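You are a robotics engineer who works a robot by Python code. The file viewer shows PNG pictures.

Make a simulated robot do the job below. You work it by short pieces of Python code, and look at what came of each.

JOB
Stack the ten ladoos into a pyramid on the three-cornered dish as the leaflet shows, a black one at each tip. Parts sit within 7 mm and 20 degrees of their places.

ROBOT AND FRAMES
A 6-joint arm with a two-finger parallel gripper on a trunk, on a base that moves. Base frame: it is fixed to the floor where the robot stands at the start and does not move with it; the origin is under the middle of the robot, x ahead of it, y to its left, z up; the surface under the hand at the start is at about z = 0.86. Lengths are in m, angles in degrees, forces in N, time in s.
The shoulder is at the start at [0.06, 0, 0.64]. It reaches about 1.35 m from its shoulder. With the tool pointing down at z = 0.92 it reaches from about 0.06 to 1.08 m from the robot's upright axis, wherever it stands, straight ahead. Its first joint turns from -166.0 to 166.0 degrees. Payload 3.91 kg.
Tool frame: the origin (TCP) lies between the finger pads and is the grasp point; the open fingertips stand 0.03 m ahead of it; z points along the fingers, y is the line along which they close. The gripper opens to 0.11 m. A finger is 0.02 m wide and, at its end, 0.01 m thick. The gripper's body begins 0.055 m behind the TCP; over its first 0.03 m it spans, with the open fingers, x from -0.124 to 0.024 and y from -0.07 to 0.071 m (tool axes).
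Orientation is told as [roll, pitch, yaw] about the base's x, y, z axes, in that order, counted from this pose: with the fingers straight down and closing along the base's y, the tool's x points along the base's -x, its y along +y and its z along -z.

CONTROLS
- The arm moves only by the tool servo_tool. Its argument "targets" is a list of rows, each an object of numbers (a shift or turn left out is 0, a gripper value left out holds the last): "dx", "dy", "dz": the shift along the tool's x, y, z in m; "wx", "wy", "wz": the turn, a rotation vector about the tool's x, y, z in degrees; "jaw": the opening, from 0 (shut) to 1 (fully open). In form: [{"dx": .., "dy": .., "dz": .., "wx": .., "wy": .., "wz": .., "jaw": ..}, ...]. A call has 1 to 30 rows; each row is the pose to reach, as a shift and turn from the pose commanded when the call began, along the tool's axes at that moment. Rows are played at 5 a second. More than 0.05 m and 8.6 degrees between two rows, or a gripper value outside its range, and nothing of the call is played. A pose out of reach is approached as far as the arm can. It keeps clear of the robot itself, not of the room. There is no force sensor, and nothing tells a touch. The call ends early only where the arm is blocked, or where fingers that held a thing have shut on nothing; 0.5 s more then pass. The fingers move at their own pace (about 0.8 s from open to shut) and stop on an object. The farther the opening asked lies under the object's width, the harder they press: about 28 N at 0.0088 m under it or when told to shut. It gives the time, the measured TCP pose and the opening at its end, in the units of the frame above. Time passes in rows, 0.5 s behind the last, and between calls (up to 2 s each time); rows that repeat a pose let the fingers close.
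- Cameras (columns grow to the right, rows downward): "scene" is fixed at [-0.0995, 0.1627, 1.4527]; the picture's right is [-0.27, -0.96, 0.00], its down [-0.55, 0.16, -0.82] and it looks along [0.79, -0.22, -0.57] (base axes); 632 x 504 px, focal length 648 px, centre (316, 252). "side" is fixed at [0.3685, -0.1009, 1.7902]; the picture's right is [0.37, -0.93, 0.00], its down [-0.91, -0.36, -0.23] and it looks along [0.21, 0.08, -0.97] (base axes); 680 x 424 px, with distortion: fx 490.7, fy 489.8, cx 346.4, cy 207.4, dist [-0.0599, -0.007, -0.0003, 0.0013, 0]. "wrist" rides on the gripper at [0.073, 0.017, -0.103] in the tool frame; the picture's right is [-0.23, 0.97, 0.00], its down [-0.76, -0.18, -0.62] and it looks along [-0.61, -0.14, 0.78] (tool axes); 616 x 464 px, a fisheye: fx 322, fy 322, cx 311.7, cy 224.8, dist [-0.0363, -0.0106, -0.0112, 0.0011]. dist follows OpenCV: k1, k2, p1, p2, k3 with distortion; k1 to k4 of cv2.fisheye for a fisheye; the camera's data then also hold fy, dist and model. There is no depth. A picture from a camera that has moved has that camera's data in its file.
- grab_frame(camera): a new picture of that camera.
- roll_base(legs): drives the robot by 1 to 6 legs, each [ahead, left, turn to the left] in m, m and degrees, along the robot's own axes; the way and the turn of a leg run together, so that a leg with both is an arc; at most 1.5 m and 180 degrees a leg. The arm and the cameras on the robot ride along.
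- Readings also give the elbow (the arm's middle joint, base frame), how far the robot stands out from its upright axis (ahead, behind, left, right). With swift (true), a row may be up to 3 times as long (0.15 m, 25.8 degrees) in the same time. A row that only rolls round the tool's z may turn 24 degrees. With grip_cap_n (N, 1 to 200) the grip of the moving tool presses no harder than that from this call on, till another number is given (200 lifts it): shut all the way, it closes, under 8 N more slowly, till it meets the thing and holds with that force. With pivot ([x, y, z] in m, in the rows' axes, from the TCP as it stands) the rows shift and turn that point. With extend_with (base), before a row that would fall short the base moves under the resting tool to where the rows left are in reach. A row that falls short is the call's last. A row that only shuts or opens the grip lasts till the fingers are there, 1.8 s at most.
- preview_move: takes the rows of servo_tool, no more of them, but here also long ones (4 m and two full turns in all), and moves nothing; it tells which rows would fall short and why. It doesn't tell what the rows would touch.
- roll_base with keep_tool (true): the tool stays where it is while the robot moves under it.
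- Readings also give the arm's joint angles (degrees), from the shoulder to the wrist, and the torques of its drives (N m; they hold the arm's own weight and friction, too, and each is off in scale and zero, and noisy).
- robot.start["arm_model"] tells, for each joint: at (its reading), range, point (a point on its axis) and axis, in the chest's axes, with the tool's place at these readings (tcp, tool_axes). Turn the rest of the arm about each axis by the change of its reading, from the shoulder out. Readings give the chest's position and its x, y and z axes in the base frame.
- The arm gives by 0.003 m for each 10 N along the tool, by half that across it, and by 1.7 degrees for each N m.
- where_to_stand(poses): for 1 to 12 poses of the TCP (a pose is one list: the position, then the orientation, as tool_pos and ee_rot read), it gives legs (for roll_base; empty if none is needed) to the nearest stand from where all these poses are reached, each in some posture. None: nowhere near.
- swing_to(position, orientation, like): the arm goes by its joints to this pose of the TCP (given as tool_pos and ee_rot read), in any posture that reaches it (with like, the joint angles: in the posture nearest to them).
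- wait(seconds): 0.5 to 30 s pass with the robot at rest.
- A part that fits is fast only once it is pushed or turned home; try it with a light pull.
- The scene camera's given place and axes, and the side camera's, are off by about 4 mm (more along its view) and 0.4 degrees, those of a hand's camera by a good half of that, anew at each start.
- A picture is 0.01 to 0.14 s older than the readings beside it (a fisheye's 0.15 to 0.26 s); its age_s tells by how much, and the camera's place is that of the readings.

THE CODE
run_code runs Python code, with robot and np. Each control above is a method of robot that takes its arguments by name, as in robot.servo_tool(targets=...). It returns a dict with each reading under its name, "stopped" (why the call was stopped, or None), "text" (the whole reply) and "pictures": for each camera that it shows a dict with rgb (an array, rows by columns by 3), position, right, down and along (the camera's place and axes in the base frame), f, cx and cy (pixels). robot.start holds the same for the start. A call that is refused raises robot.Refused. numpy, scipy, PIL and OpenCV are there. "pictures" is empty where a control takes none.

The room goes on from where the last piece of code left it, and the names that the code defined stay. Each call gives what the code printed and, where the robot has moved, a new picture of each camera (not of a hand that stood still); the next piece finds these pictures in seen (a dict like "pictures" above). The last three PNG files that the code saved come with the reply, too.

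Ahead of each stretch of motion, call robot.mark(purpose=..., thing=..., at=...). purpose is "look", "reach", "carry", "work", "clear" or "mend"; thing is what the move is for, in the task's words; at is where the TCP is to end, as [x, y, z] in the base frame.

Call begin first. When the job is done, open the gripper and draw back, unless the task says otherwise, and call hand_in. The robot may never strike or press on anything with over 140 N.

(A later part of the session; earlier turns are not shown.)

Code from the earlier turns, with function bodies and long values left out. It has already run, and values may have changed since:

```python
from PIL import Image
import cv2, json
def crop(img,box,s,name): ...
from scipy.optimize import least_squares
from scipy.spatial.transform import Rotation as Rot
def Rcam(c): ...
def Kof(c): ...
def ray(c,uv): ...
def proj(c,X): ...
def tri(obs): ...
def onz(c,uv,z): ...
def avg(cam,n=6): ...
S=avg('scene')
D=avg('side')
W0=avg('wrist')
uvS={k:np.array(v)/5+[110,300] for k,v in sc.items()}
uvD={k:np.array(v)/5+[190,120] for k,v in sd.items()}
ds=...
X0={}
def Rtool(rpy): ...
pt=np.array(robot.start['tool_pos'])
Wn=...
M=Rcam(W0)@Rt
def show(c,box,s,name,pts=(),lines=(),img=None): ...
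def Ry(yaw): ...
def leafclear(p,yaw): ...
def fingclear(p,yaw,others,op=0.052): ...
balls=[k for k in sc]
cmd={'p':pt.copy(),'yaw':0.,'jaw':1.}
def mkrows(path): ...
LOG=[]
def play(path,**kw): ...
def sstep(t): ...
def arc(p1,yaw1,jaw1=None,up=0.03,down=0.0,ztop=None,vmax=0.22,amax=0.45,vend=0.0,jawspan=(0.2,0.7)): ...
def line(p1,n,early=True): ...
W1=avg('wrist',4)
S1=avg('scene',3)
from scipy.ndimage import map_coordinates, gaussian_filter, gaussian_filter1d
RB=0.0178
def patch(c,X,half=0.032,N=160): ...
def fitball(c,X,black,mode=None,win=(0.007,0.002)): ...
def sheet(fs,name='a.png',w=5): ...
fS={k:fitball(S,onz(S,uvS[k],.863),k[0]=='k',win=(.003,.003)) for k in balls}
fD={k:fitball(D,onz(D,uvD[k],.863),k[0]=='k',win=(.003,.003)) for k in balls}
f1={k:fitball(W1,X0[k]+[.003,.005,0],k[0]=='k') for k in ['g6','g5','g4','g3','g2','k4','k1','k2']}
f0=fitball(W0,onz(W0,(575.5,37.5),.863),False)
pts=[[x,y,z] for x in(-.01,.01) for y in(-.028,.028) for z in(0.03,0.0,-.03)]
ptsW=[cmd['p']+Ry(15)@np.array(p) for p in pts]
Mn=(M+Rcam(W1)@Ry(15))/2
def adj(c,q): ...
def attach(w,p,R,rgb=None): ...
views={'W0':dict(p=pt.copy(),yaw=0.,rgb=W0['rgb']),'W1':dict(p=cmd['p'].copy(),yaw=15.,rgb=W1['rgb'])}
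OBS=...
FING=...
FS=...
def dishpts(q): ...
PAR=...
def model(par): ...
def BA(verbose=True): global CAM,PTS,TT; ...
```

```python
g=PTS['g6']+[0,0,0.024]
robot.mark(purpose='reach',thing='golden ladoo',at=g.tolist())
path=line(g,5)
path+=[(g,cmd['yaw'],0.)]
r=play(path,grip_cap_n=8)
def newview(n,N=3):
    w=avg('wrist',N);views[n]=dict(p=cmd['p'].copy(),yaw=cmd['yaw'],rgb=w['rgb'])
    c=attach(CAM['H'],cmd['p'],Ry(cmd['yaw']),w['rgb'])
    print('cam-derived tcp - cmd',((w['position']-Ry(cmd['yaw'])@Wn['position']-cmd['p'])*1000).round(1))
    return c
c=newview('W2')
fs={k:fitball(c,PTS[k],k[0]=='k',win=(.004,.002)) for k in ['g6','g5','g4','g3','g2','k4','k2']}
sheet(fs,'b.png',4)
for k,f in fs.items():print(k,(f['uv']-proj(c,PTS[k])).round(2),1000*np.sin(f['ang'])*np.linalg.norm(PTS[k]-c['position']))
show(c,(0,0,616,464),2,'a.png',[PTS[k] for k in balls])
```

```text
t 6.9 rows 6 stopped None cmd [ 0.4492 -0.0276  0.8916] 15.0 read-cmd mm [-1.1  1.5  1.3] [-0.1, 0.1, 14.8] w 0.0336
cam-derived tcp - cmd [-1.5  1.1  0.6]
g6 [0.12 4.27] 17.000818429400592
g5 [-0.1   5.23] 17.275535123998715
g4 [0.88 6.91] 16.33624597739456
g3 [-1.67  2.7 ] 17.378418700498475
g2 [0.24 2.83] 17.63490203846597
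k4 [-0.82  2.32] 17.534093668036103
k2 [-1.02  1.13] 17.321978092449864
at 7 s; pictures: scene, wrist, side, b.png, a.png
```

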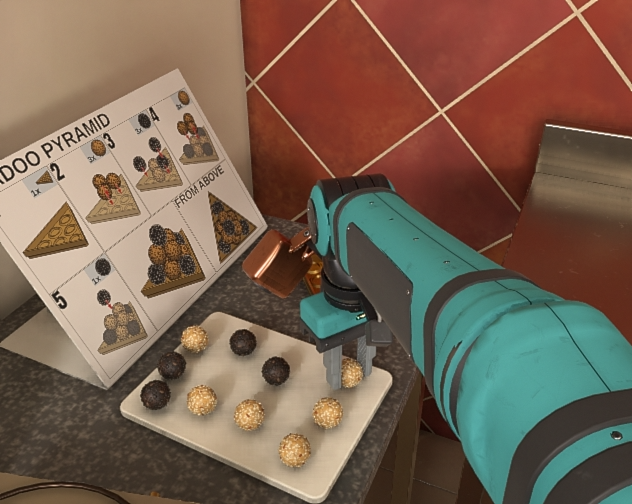

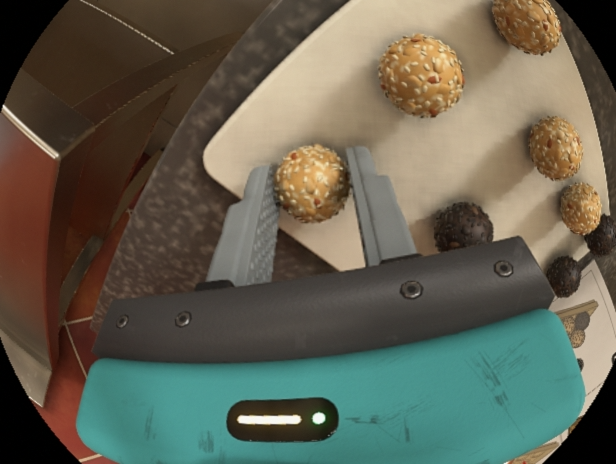

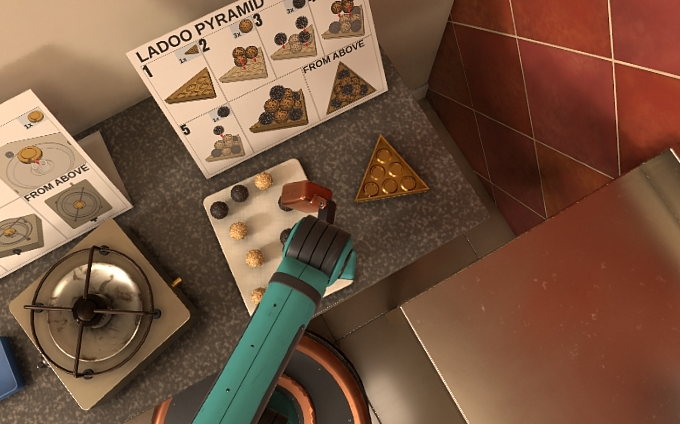

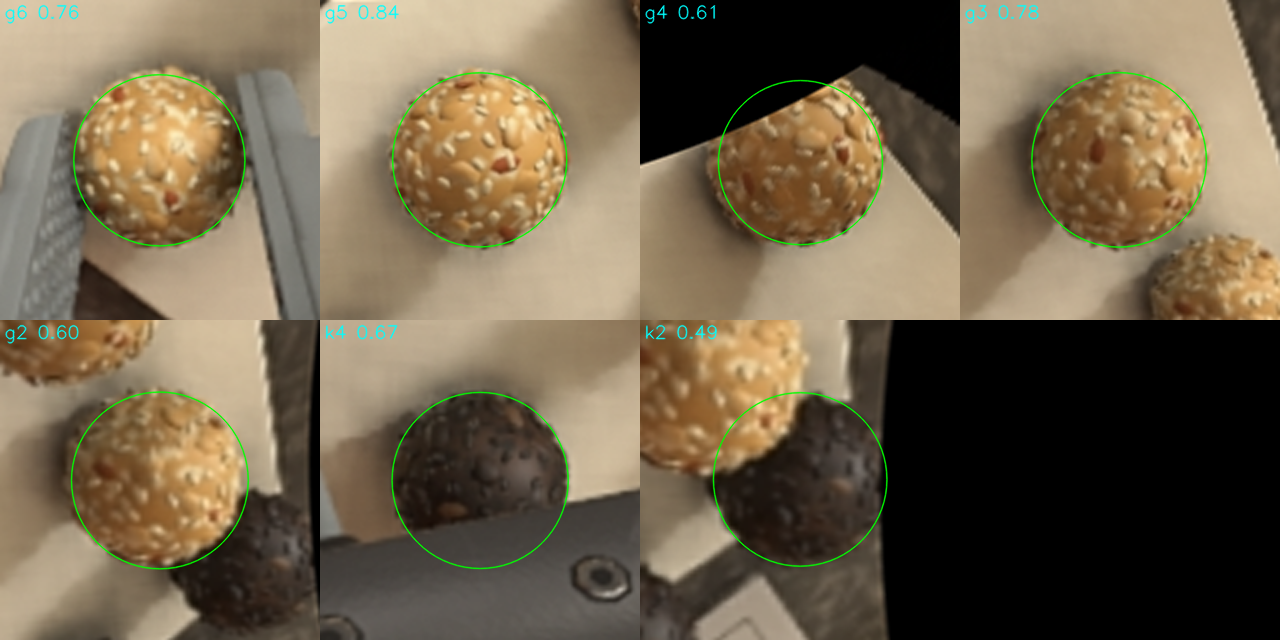

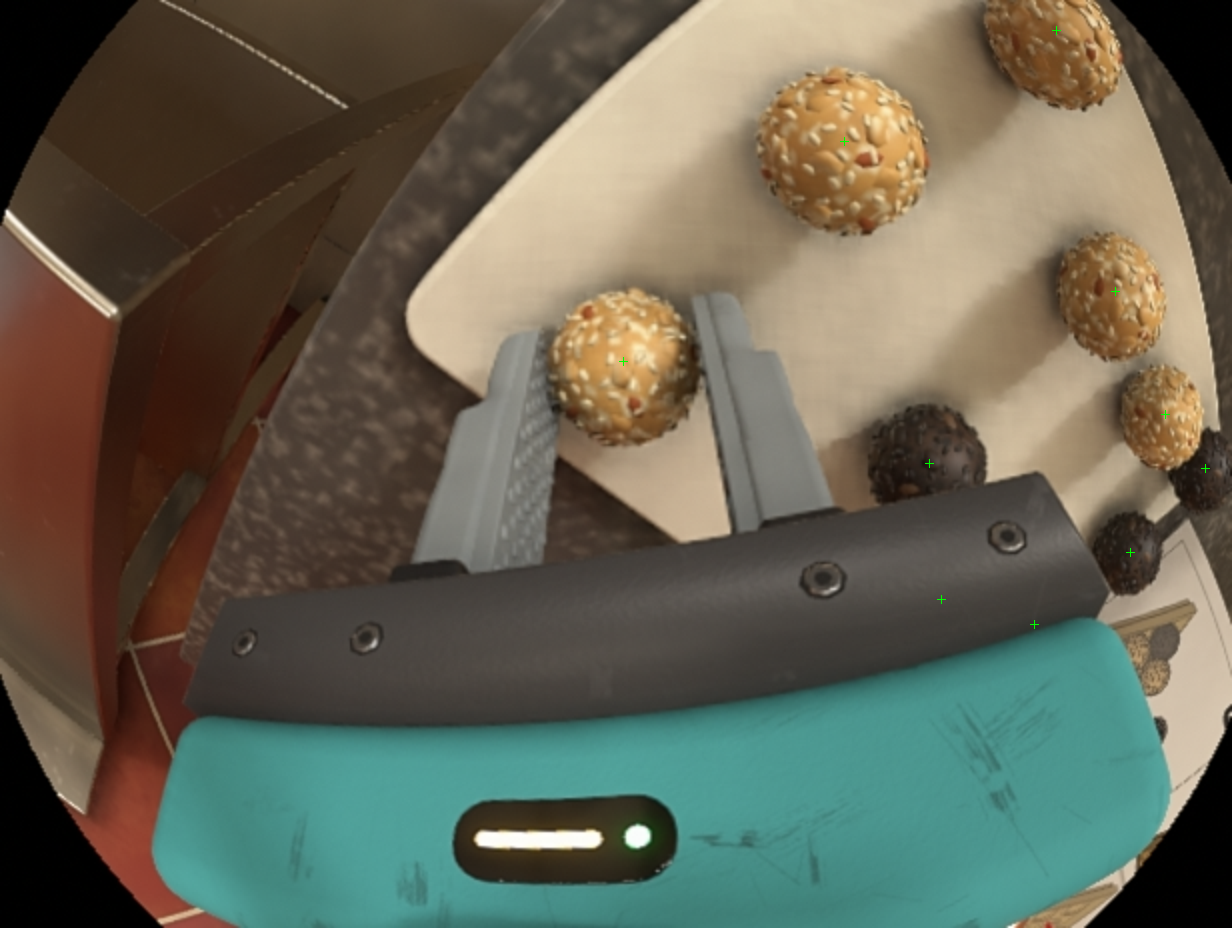

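```python
def posefrom(r,w):
    Rw=Rcam(w).T@Rcam(Wn);Rr=Rtool(r['ee_rot'])
    Rm=Rot.from_matrix([Rw,Rr,Ry(cmd['yaw'])]).mean([1,1,.5]).as_matrix()
    return (np.array(r['tool_pos'])+w['position']-Rw@Wn['position'])/2,Rm
def setview(n,r,w,yaw):
    y0=cmd['yaw'];cmd['yaw']=yaw;p,R=posefrom(r,w);cmd['yaw']=y0
    views[n]=dict(p=p,R=R,yaw=yaw,rgb=w['rgb']);return attach(CAM['H'],p,R,w['rgb'])
setview('W0',robot.start,W0,0.);setview('W1',dict(tool_pos=LOG[0][2],ee_rot=LOG[0][3]),W1,15.)
def newview(n,r,N=3):
    c=setview(n,r,avg('wrist',N),cmd['yaw'])
    print(n,'pose - cmd',((views[n]['p']-cmd['p'])*1000).round(1),np.degrees(Rot.from_matrix(views[n]['R']@Ry(cmd['yaw']).T).as_rotvec()).round(2));return c
c=newview('W2',r)
def model(par):
    pts=dishpts(par['dish'])
    for k in balls:pts[k]=np.r_[par[k],par['zb'][0]]/1000
    for k in par:
        if k.startswith('P_'):pts[k]=par[k]/1000
    H=adj(Wn,par['H']);cams={'S':adj(S,par['S']),'D':adj(D,par['D']),'H':H};T={}
    for n,v in views.items():
        q=par[n];T[n]=(v['p']+q[:3]/1000,Rot.from_rotvec(np.radians(q[3:])).as_matrix()@v['R']);cams[n]=attach(H,*T[n],v['rgb'])
    return pts,cams,T
for k,s in [('g6',1),('g5',.6),('g3',.6),('g2',.8),('k4',.6),('k2',.7)]:OBS.append(('W2',k,fs[k]['uv'],s,fs[k]['ang']))
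BA()
def inhand(c,black,mode=None):
    H=dict(CAM['H']);H['rgb']=c['rgb'];f=fitball(H,[0,0,.024],black,mode=mode,win=(.004,.002));return f
print('in tool',TT['W2'][1].T@(PTS['g6']-TT['W2'][0]))
```

```text
W2 pose - cmd [-1.3  1.   0.9] [-0.08  0.05 -0.18]
rms 0.44
S [ 3.46  1.26 -1.1   0.11 -0.27  0.35] +- [2.34 2.42 2.59 0.15 0.15 0.16]
D [-0.59 -0.56  3.36  0.   -0.08  0.11] +- [3.27 3.24 3.13 0.2  0.2  0.15]
H [-0.09  0.04  1.38  0.06 -0.12 -0.07] +- [0.5  0.45 0.74 0.14 0.17 0.11]
zb [867.53  17.46] +- [1.05 0.1 ]
dish [670.7  -72.64  31.11  87.42 856.16  37.95 844.36] +- [1.42 0.8  0.26 0.49 1.5  0.33 1.51]
fing [ 9.72  0.42 29.97] +- [0.11 0.19 0.4 ]
g1 [564.16 151.02] +- [1.13 1.01]
k1 [522.51 184.41] +- [1.04 1.06]
k2 [477.46 207.54] +- [0.97 1.11]
k3 [540.29  90.2 ] +- [1.02 0.83]
k4 [477.55  59.76] +- [0.81 0.67]
g2 [454.36 155.36] +- [0.86 0.94]
g3 [416.8  104.66] +- [0.74 0.78]
g4 [354.44  65.95] +- [0.76 0.74]
g5 [395.32  16.24] +- [0.64 0.58]
g6 [450.19 -26.27] +- [0.71 0.54]
W0 [ 0.12  0.03  0.14  0.03 -0.09  0.02] +- [0.64 0.66 0.66 0.13 0.14 0.12]
W1 [-0.06 -0.02  0.15  0.02  0.06 -0.06] +- [0.51 0.5  0.55 0.12 0.14 0.12]
W2 [-0.14 -0.04 -0.31 -0.02  0.   -0.02] +- [0.52 0.51 0.57 0.13 0.15 0.12]
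in tool [-0.00249734 -0.00029226  0.02467761]
at 7 s; pictures: none, as the robot has not moved
```

```python
OFF=np.array([0,.001,0.])
held=np.array([-.0025,0,.0247])
yaw=31.
tgt=np.r_[PTS['sBC'][:2],0.861]-Ry(yaw)@held-OFF
robot.mark(purpose='carry',thing='golden ladoo',at=tgt.tolist())
path=arc(tgt+[0,0,.035],yaw,up=.015,ztop=.96)
r=play(path)
c=newview('W3',r)
def circ(X,r): t=np.linspace(0,2*np.pi,40);return X+r*np.c_[np.cos(t),np.sin(t),0*t]
def dishlines(): return [np.linspace(PTS[a],PTS[b],30) for a,b in('AB','BC','CA')]+[circ(PTS[k],.0135) for k in ds if k[0]=='s']
f=inhand(c,False);print(f['uv'],fs['g6']['uv'])
show(c,(160,80,460,300),5,'a.png',[PTS[k] for k in ds],dishlines())
show(c,(160,80,460,300),5,'b.png')
```

```text
t 9.5 rows 10 stopped stopped in row 10: the held thing left the tool; the commanded pose is now the measured one cmd [ 0.6498 -0.0862  0.9207] 31.0 read-cmd mm [-1.   1.1  1.2] [0.0, 0.1, 30.9] w 0.0229
Traceback (most recent call last):
  File "code12", line 8, in <module>
    r=play(path)
  File "code5", line 34, in play
    if r['stopped']: raise RuntimeError(r['text'])
                     ^^^^^^^^^^^^^^^^^^^^^^^^^^^^^
RuntimeError: clock: 9.5
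tool_pos: [0.6488, -0.0851, 0.9219]
ee_rot: [0.0, 0.1, 30.9]
width: 0.0229
joint angles: [8.3, 0.6, 0.0, 105.1, 0.0, 74.2, -39.2]
joint torques: [-2.9, -24.67, -0.03, -19.72, 0.3, -0.19, 0.33]
elbow: [0.113, -0.0063, 1.2331]
joints allow a turn about the tool's z of: [210.0, -130.0]
robot x, y, heading: [-0.0031, 0.0007, -0.1]
stands out: [0.76, 0.305, 0.305, 0.305]
chest position: [0.0609, -0.0004, 0.6394]
chest axes: [[1.0, 0.0, -0.003], [0.0, 1.0, 0.0003], [0.003, -0.0003, 1.0]]
stopped in row 10: the held thing left the tool; the commanded pose is now the measured one
at 10 s; pictures: scene, wrist, side
```

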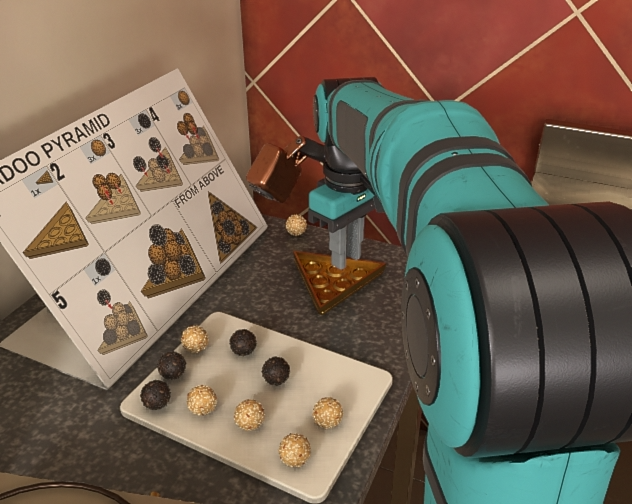

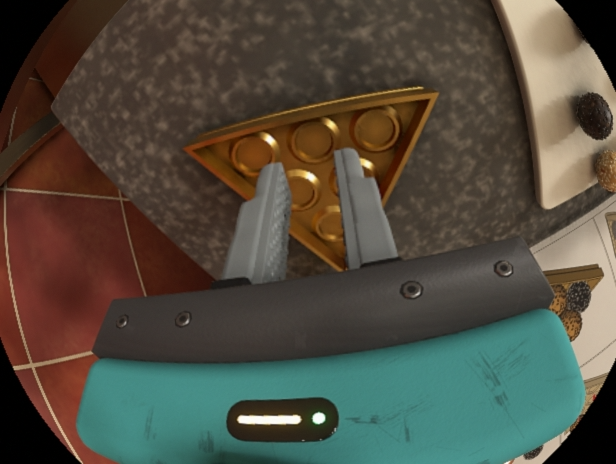

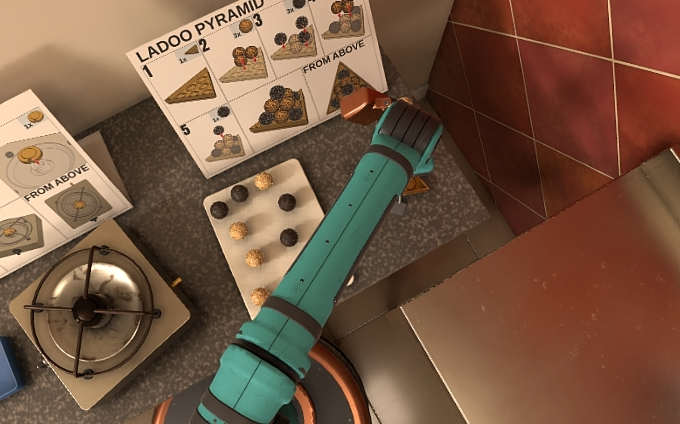

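```python
prev=dict(seen)
S2=avg('scene',2);D2=avg('side',2)
a=np.hstack([prev['scene']['rgb'][190:330,250:420],S2['rgb'][190:330,250:420]]);b=np.hstack([prev['side']['rgb'][60:200,330:500],D2['rgb'][60:200,330:500]])
crop(np.vstack([a,b]),(0,0,340,280),4,'a.png')
Image.fromarray(S2['rgb']).save('b.png');Image.fromarray(D2['rgb']).save('c.png')
print(onz(CAM['S'],(296,225),.857))
```

```text
[ 0.81781909 -0.05041789  0.857     ]
at 12 s; pictures: a.png, b.png, c.png
```

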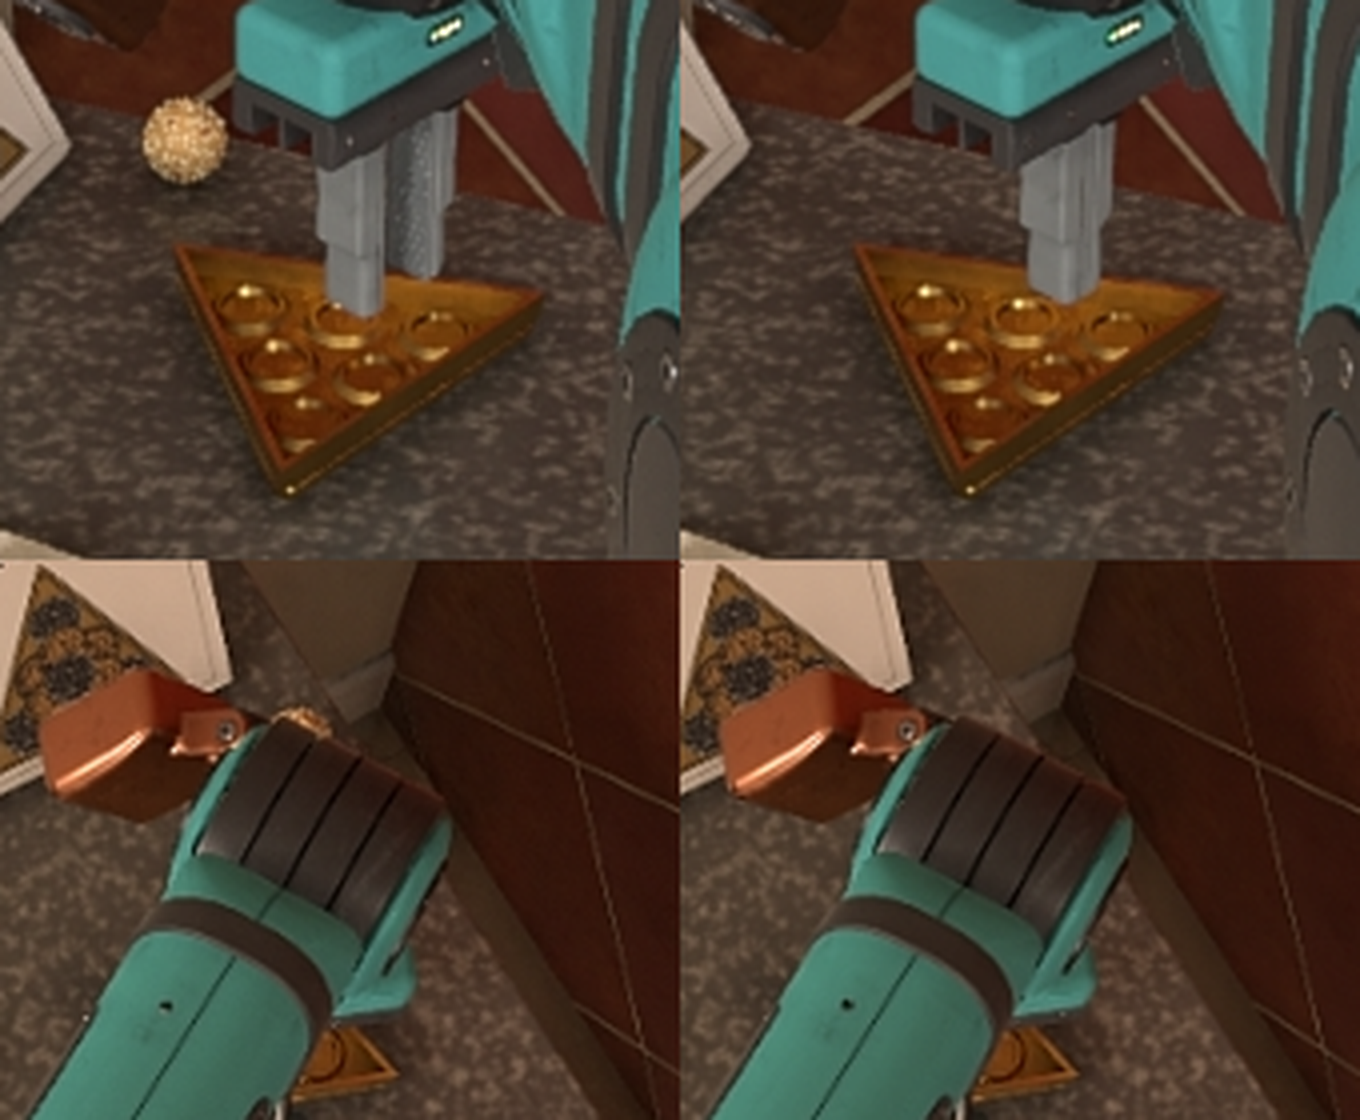

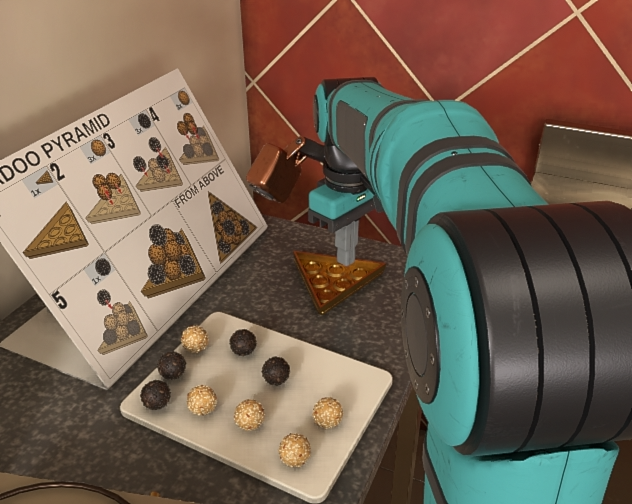

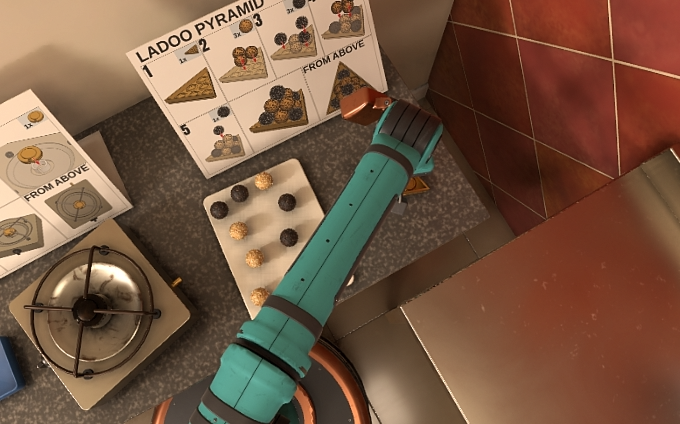

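```python
D2=avg('side',6);S2=avg('scene',4);W3=avg('wrist',4)
def gam(im,g=.55): return (255*(im/255.)**g).astype(np.uint8)
crop(gam(D2['rgb']),(260,40,600,424),3,'a.png')
crop(gam(W3['rgb']),(0,0,616,464),2,'b.png')
df=np.clip(np.abs(D2['rgb'].astype(float)-D['rgb'])*5,0,255).astype(np.uint8);crop(df,(0,0,680,424),2,'c.png')
for n,uv,z in [('corner',(426,97),0),('wall',(515,235),0),('wall',(474,170),0),('steel',(400,305),.86),('steel',(671,148),.86),('steel',(432,360),.86),('cnt',(491,216),.84),('cnt',(380,42),.84),('cnt',(130,412),.84),('cntback',(150,97),.84),('cntback',(75,133),.84)]: print(n,onz(CAM['D'],uv,z).round(3))
```

```text
corner [ 1.305 -0.073  0.   ]
wall [ 0.899 -0.569  0.   ]
wall [ 1.084 -0.346  0.   ]
steel [ 0.437 -0.182  0.86 ]
steel [ 0.941 -0.599  0.86 ]
steel [ 0.365 -0.272  0.86 ]
cnt [ 0.67  -0.293  0.84 ]
cnt [0.954 0.051 0.84 ]
cnt [0.067 0.212 0.84 ]
cntback [0.652 0.463 0.84 ]
cntback [0.519 0.578 0.84 ]
at 12 s; pictures: a.png, b.png, c.png
```

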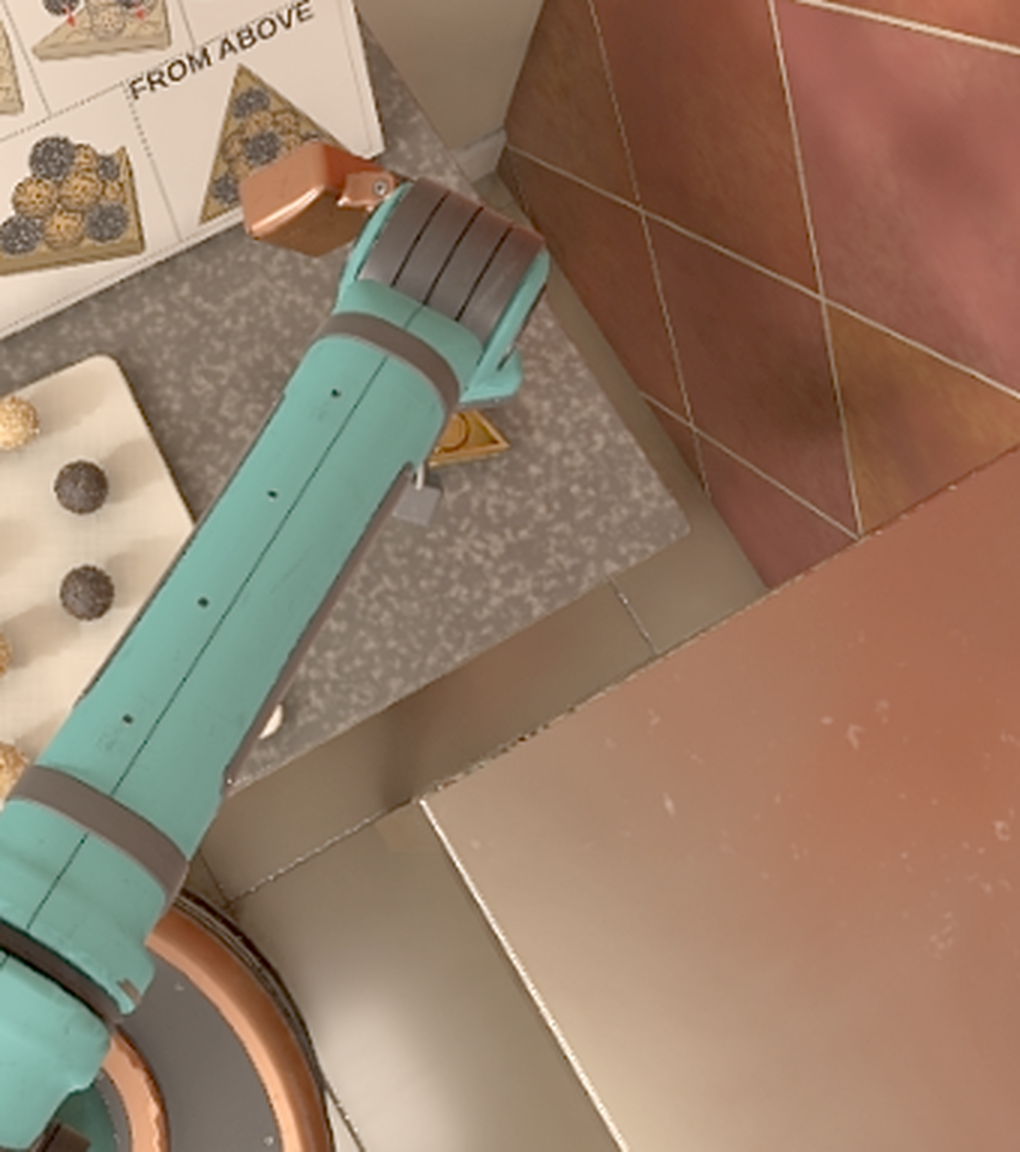

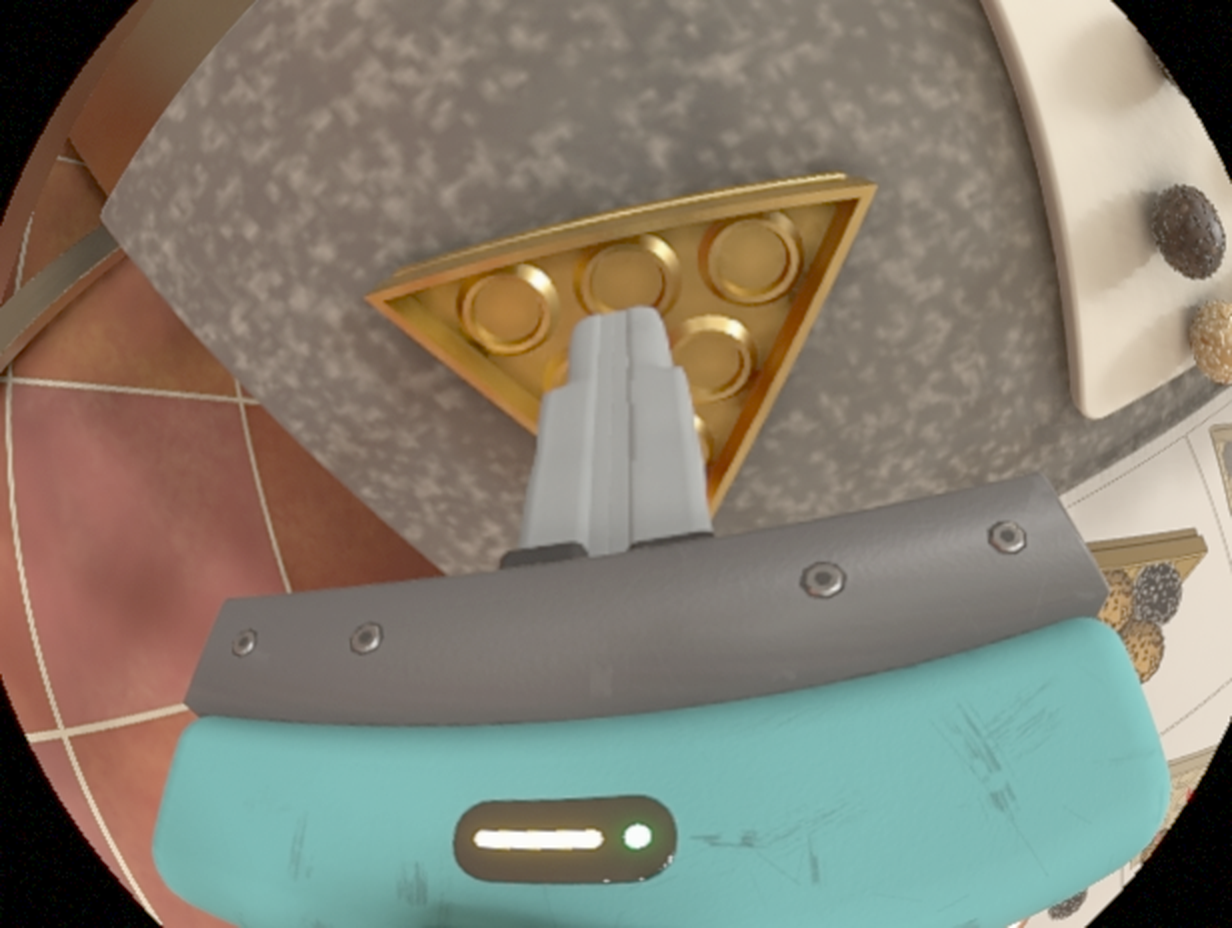

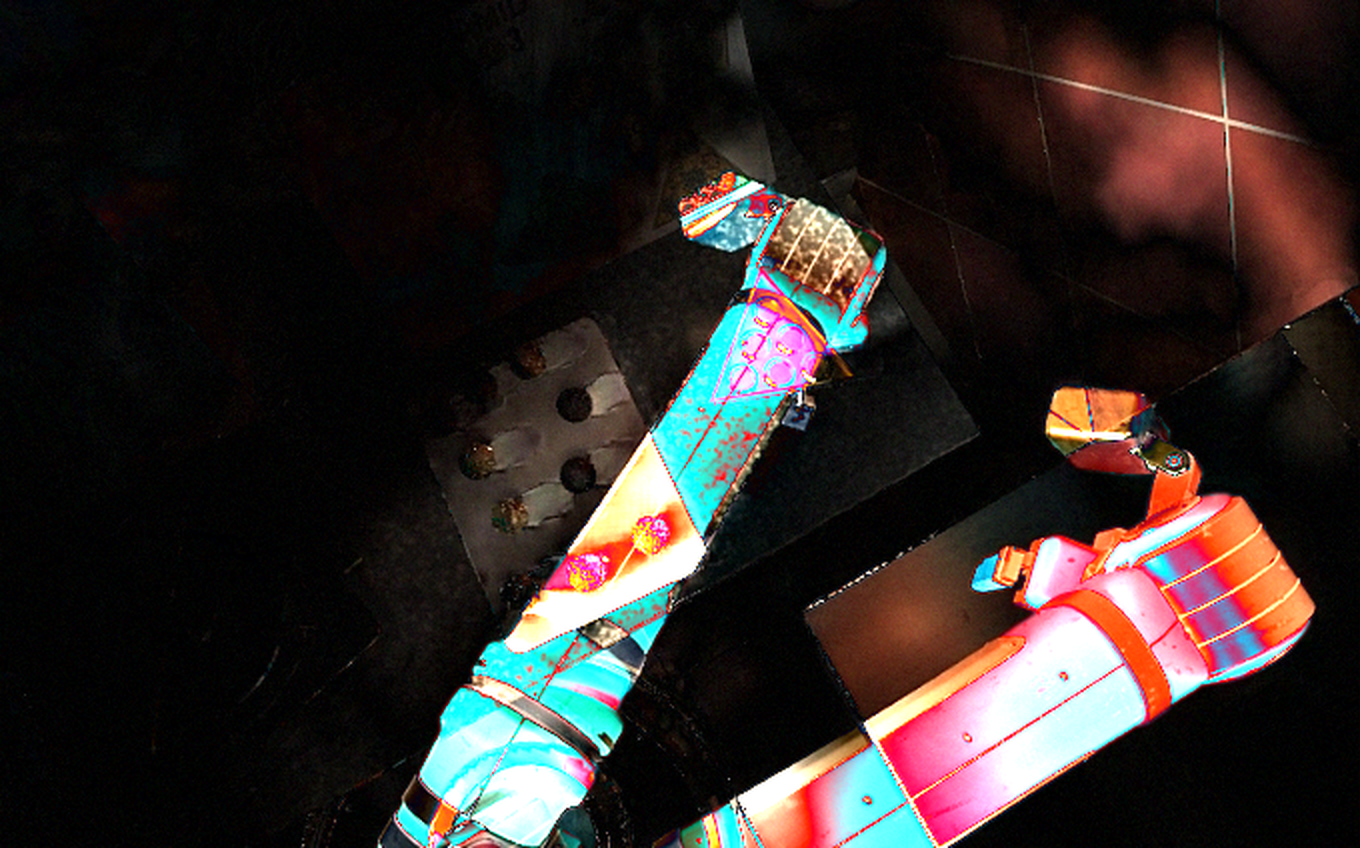

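```python
print({k:v['age_s'] for k,v in prev.items()})
cS=dict(CAM['S']);cS['rgb']=prev['scene']['rgb'];cD=dict(CAM['D']);cD['rgb']=prev['side']['rgb']
for z in (.857,.865,.875,.885,.895):
    X=onz(cS,(296.3,225),z);print(X.round(4),proj(cD,X).round(1),'r px',17.5*647.8/((X-cS['position'])@cS['along'])/1000,17.5*490/((X-cD['position'])@cD['along'])/1000)
rr=dict(tool_pos=LOG[-1][2],ee_rot=LOG[-1][3])
c=setview('W3',rr,W3,31.)
def circ(X,r): t=np.linspace(0,2*np.pi,40);return X+r*np.c_[np.cos(t),np.sin(t),0*t]
def dishlines(): return [np.linspace(PTS[a],PTS[b],30) for a,b in('AB','BC','CA')]+[circ(PTS[k],.0135) for k in ds if k[0]=='s']
show(c,(170,70,450,280),5,'a.png',[PTS[k] for k in ds],dishlines(),img=prev['wrist']['rgb'])
crop(np.hstack([cS['rgb'][195:255,266:326],cD['rgb'][76:136,376:436]]),(0,0,120,60),12,'b.png')
crop(gam(np.hstack([W1['rgb'][0:300,0:300],S['rgb'][204:504,300:500]])),(0,0,500,300),3,'c.png')
```

```text
{'scene': 0.125, 'wrist': 0.247, 'side': 0.116}
[ 0.8177 -0.0509  0.857 ] [403.4 107.4] r px 10.216277089742878 8.469278619806733
[ 0.8054 -0.048   0.865 ] [400.4 110.4] r px 10.355606974241699 8.555416103746309
[ 0.79   -0.0444  0.875 ] [396.7 114.2] r px 10.535206286965893 8.665583628654307
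[ 0.7747 -0.0408  0.885 ] [392.9 118.1] r px 10.721145200485198 8.778625404907554
[ 0.7593 -0.0372  0.895 ] [388.9 122.1] r px 10.91376541390974 8.894655402299973
at 12 s; pictures: a.png, b.png, c.png
```

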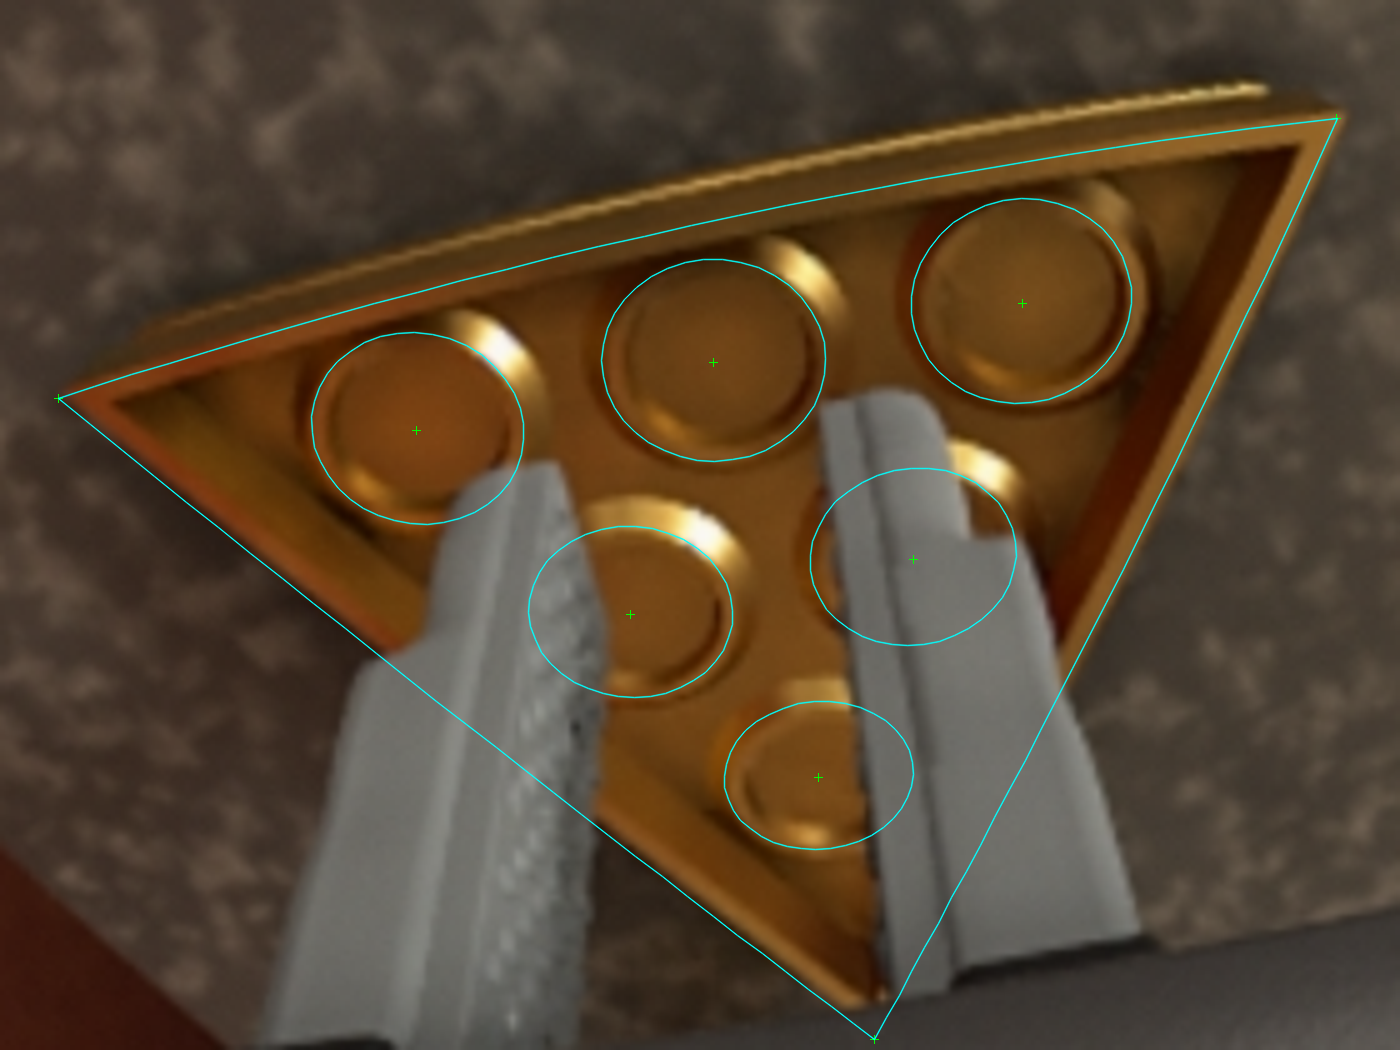

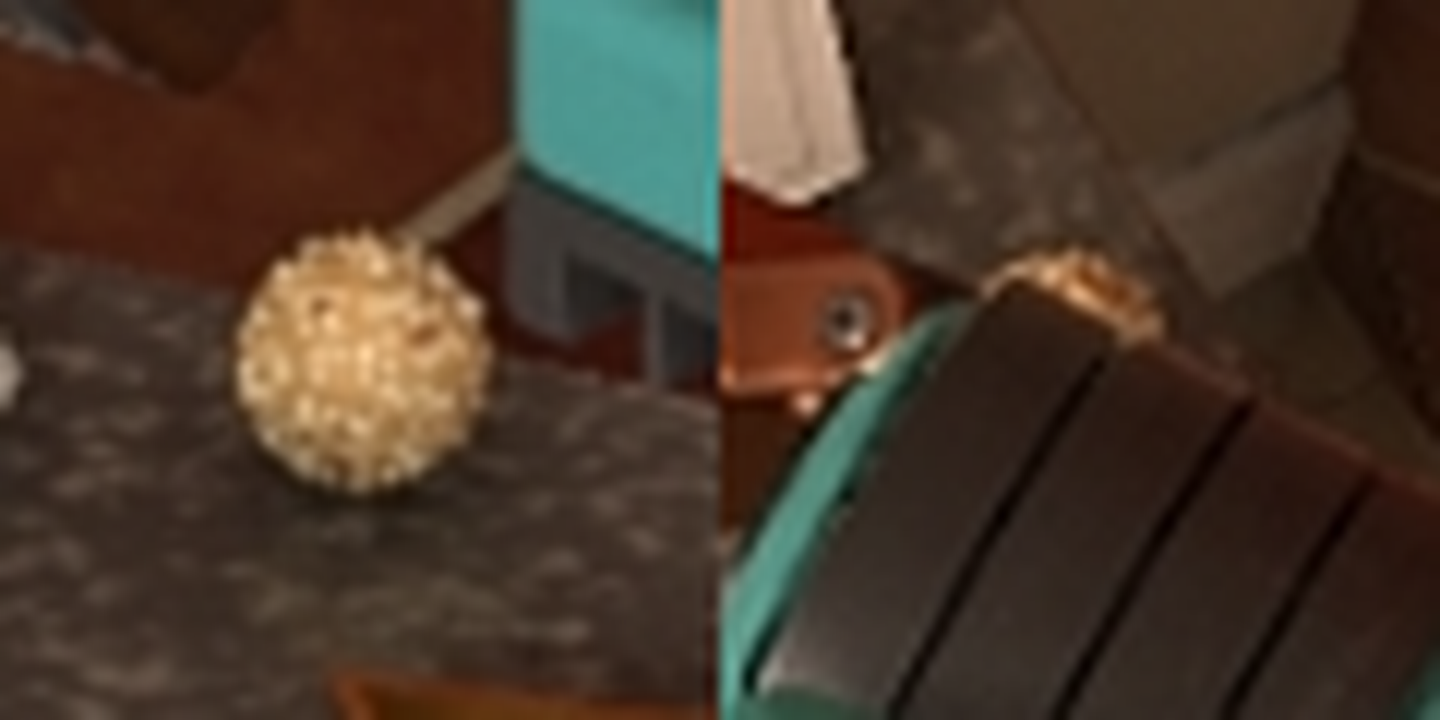

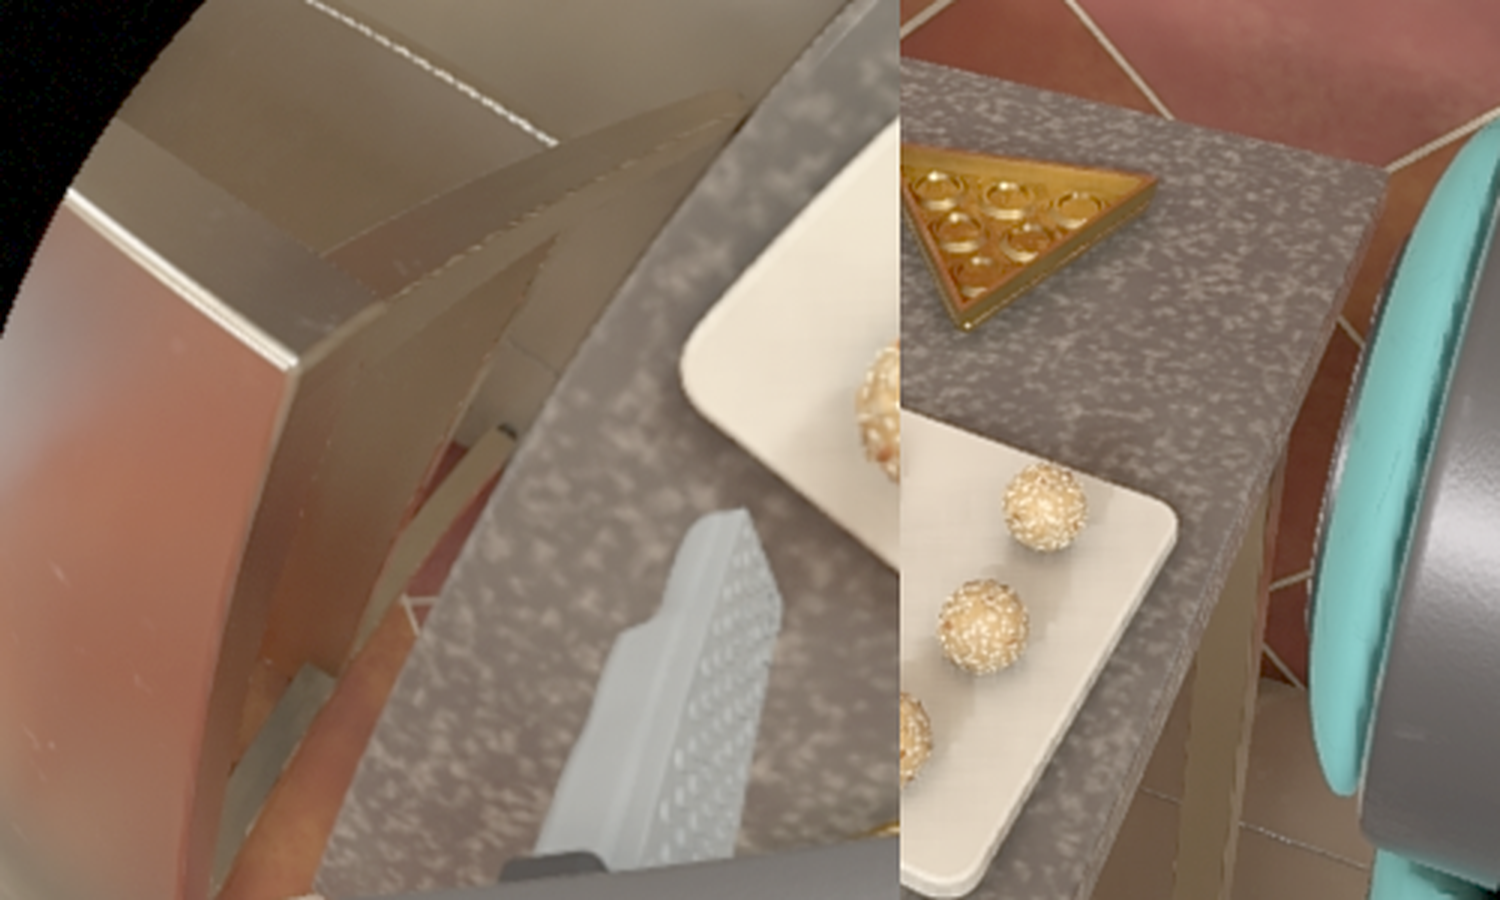

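```python
U=np.array([np.cos(np.radians(-39.8)),np.sin(np.radians(-39.8)),0]);V=np.array([-U[1],U[0],0]);Z=np.array([0,0,1.])
RM=np.array([U,V,Z])
uvz=lambda X:(RM@np.array(X)).round(3)
xyz=lambda u,v,z:u*U+v*V+z*Z
cmd['p']=views['W3']['p'].copy();cmd['yaw']=30.9;OFF=np.zeros(3)
tg=xyz(.86,.33,.92);print(tg)
path=arc(tg,63,up=0.005,ztop=.96)
pv=robot.preview_move(targets=mkrows(path));print(pv['text'])
assert 'every row' in pv['text']
robot.mark(purpose='mend',thing='look for the fallen golden ladoo',at=tg.tolist())
r=play(path)
c4=newview('W4',r,5)
crop(gam(c4['rgb']),(0,0,616,464),2,'a.png')
```

```text
[ 0.87196003 -0.29696078  0.92      ]
every row is in reach
t 15.9 rows 12 stopped None cmd [ 0.872 -0.297  0.92 ] 63.0 read-cmd mm [ 0.7 -0.4 -0.2] [-0.2, -0.1, 63.0] w 0.0002
W4 pose - cmd [ 0.2 -0.2 -0.7] [ 0.03 -0.14  0.02]
at 16 s; pictures: scene, wrist, side, a.png
```

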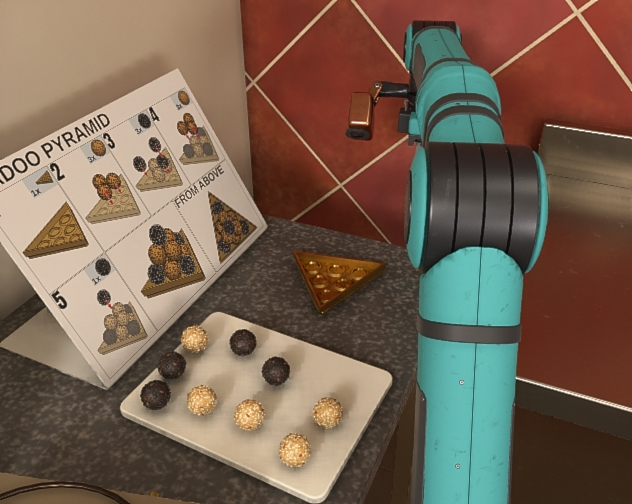

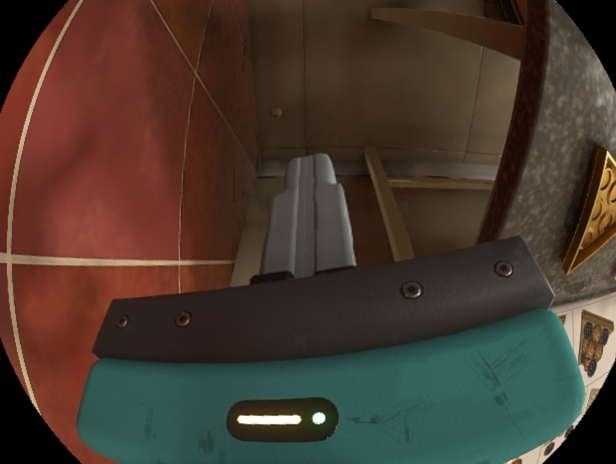

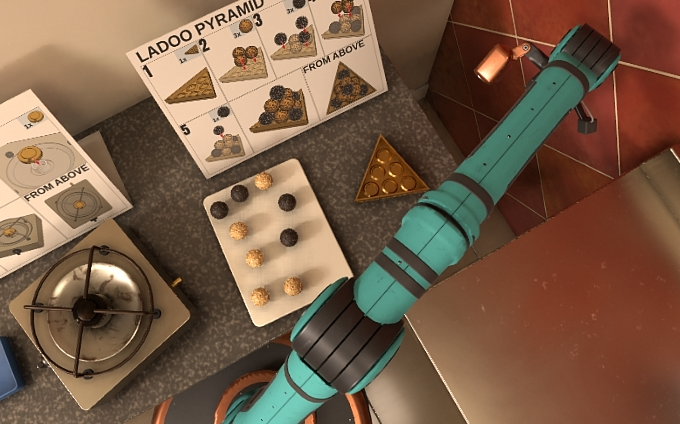

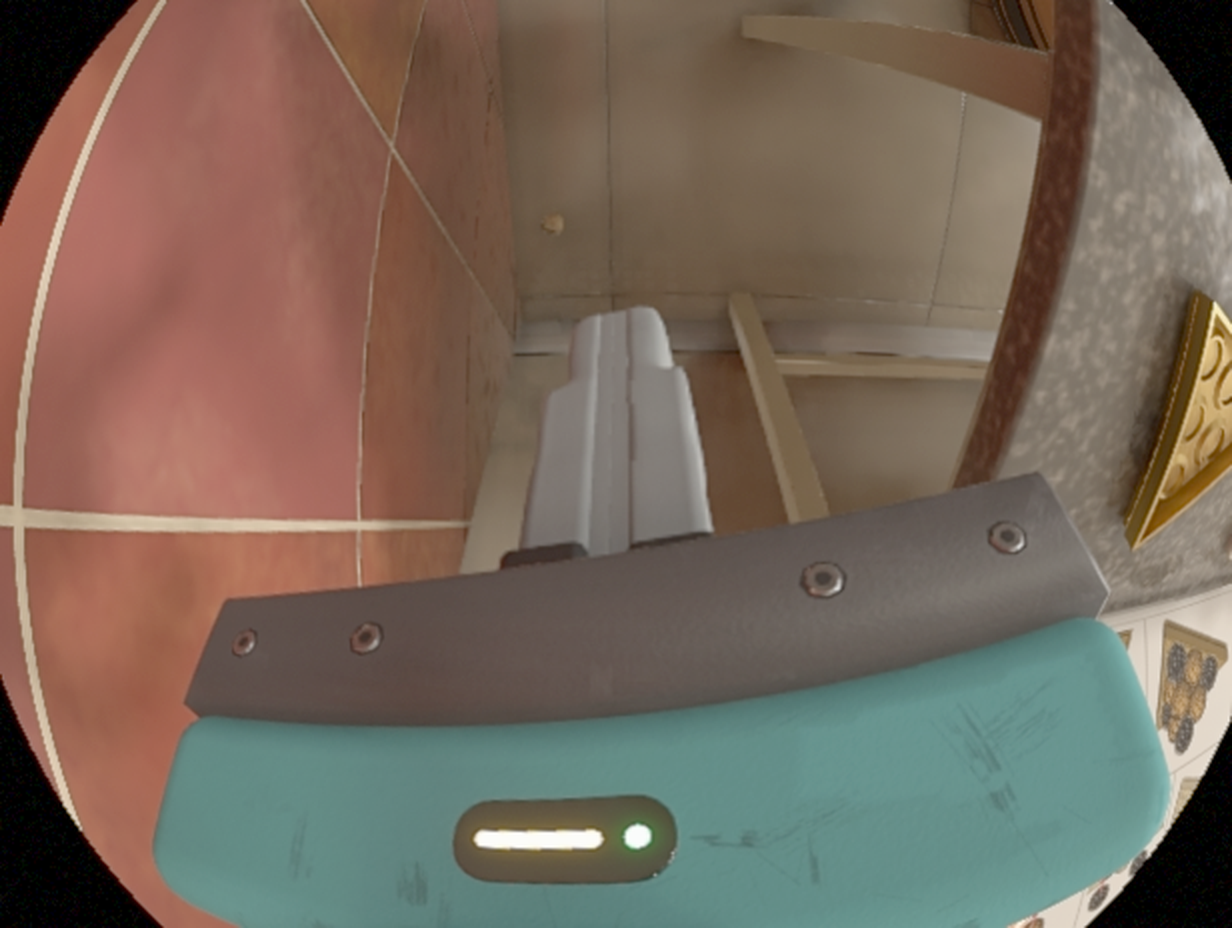

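```python
c4=newview('W4',r,12)
crop(gam(c4['rgb'],.45),(240,80,320,150),12,'a.png')
crop(gam(c4['rgb'],.45),(340,0,616,260),4,'b.png')
BF=onz(c4,(277.3,111.6),.0175);print('ball',BF,uvz(BF))
for n,uv,z in [('frontleg',(371,8),0),('frontleg',(371,19),0),('rearleg',(366,147),0),('rearleg',(375,146),0),('wall',(257,100),0),('wall',(250,20),0),('corner',(261,160),0),('back',(450,164),0),('top',(546,60),.84),('top',(498,238),.84)]:print(n,uvz(onz(c4,uv,z)))
def onplane(c,uv,n,d0): d=ray(c,uv);return c['position']+d*(d0-c['position']@n)/(d@n)
print('under edge',uvz(onplane(c4,(520,60),U,.702)),uvz(onplane(c4,(477,240),U,.702)))
print('stretcher',uvz(onplane(c4,(440,178),V,.72)),uvz(onplane(c4,(440,188),V,.73)))
print('leg top',uvz(onplane(c4,(524,27),U,.665)),uvz(onplane(c4,(520,60),U,.665)))
S4=avg('scene',3);D4=avg('side',3)
print('steel corner',uvz(tri([(CAM['D'],np.array([400,306.])),(CAM['W1'],np.array([99,123.])),(CAM['W0'],np.array([466,8.]))])[0]))
print('steel leg',uvz(onz(CAM['W1'],(248,32),0)))
print(r['text'])
crop(gam(S4['rgb']),(316,0,632,504),2,'c.png')
```

```text
W4 pose - cmd [ 0.2 -0.2 -0.7] [ 0.03 -0.14  0.02]
ball [ 1.12643403 -0.1724408   0.0175    ] [0.976 0.589 0.018]
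frontleg [0.683 0.235 0.   ]
frontleg [0.683 0.273 0.   ]
rearleg [0.675 0.726 0.   ]
rearleg [0.643 0.721 0.   ]
wall [1.043 0.55  0.   ]
wall [1.051 0.274 0.   ]
corner [1.046 0.776 0.   ]
back [0.339 0.779 0.   ]
top [0.703 0.259 0.84 ]
top [0.701 0.415 0.84 ]
under edge [0.702 0.268 0.805] [0.702 0.441 0.812]
stretcher [0.471 0.72  0.213] [0.484 0.73  0.256]
leg top [0.665 0.234 0.756] [0.665 0.271 0.755]
steel corner [0.453 0.137 0.855]
steel leg [0.484 0.104 0.   ]
clock: 15.9
tool_pos: [0.8727, -0.2974, 0.9198]
ee_rot: [-0.2, -0.1, 63.0]
width: 0.0002
joint angles: [20.1, 26.9, 0.0, 69.7, 0.1, 82.9, -83.2]
joint torques: [-2.78, -50.08, 0.8, -20.03, 0.21, 0.01, 0.37]
elbow: [0.3517, -0.1075, 1.1477]
joints allow a turn about the tool's z of: [250.0, -90.0]
robot x, y, heading: [-0.0031, 0.0007, -0.1]
stands out: [0.936, 0.305, 0.305, 0.38]
chest position: [0.0633, -0.0006, 0.6393]
chest axes: [[1.0, 0.0, -0.0049], [0.0, 1.0, 0.0014], [0.0049, -0.0014, 1.0]]
at 16 s; pictures: a.png, b.png, c.png
```

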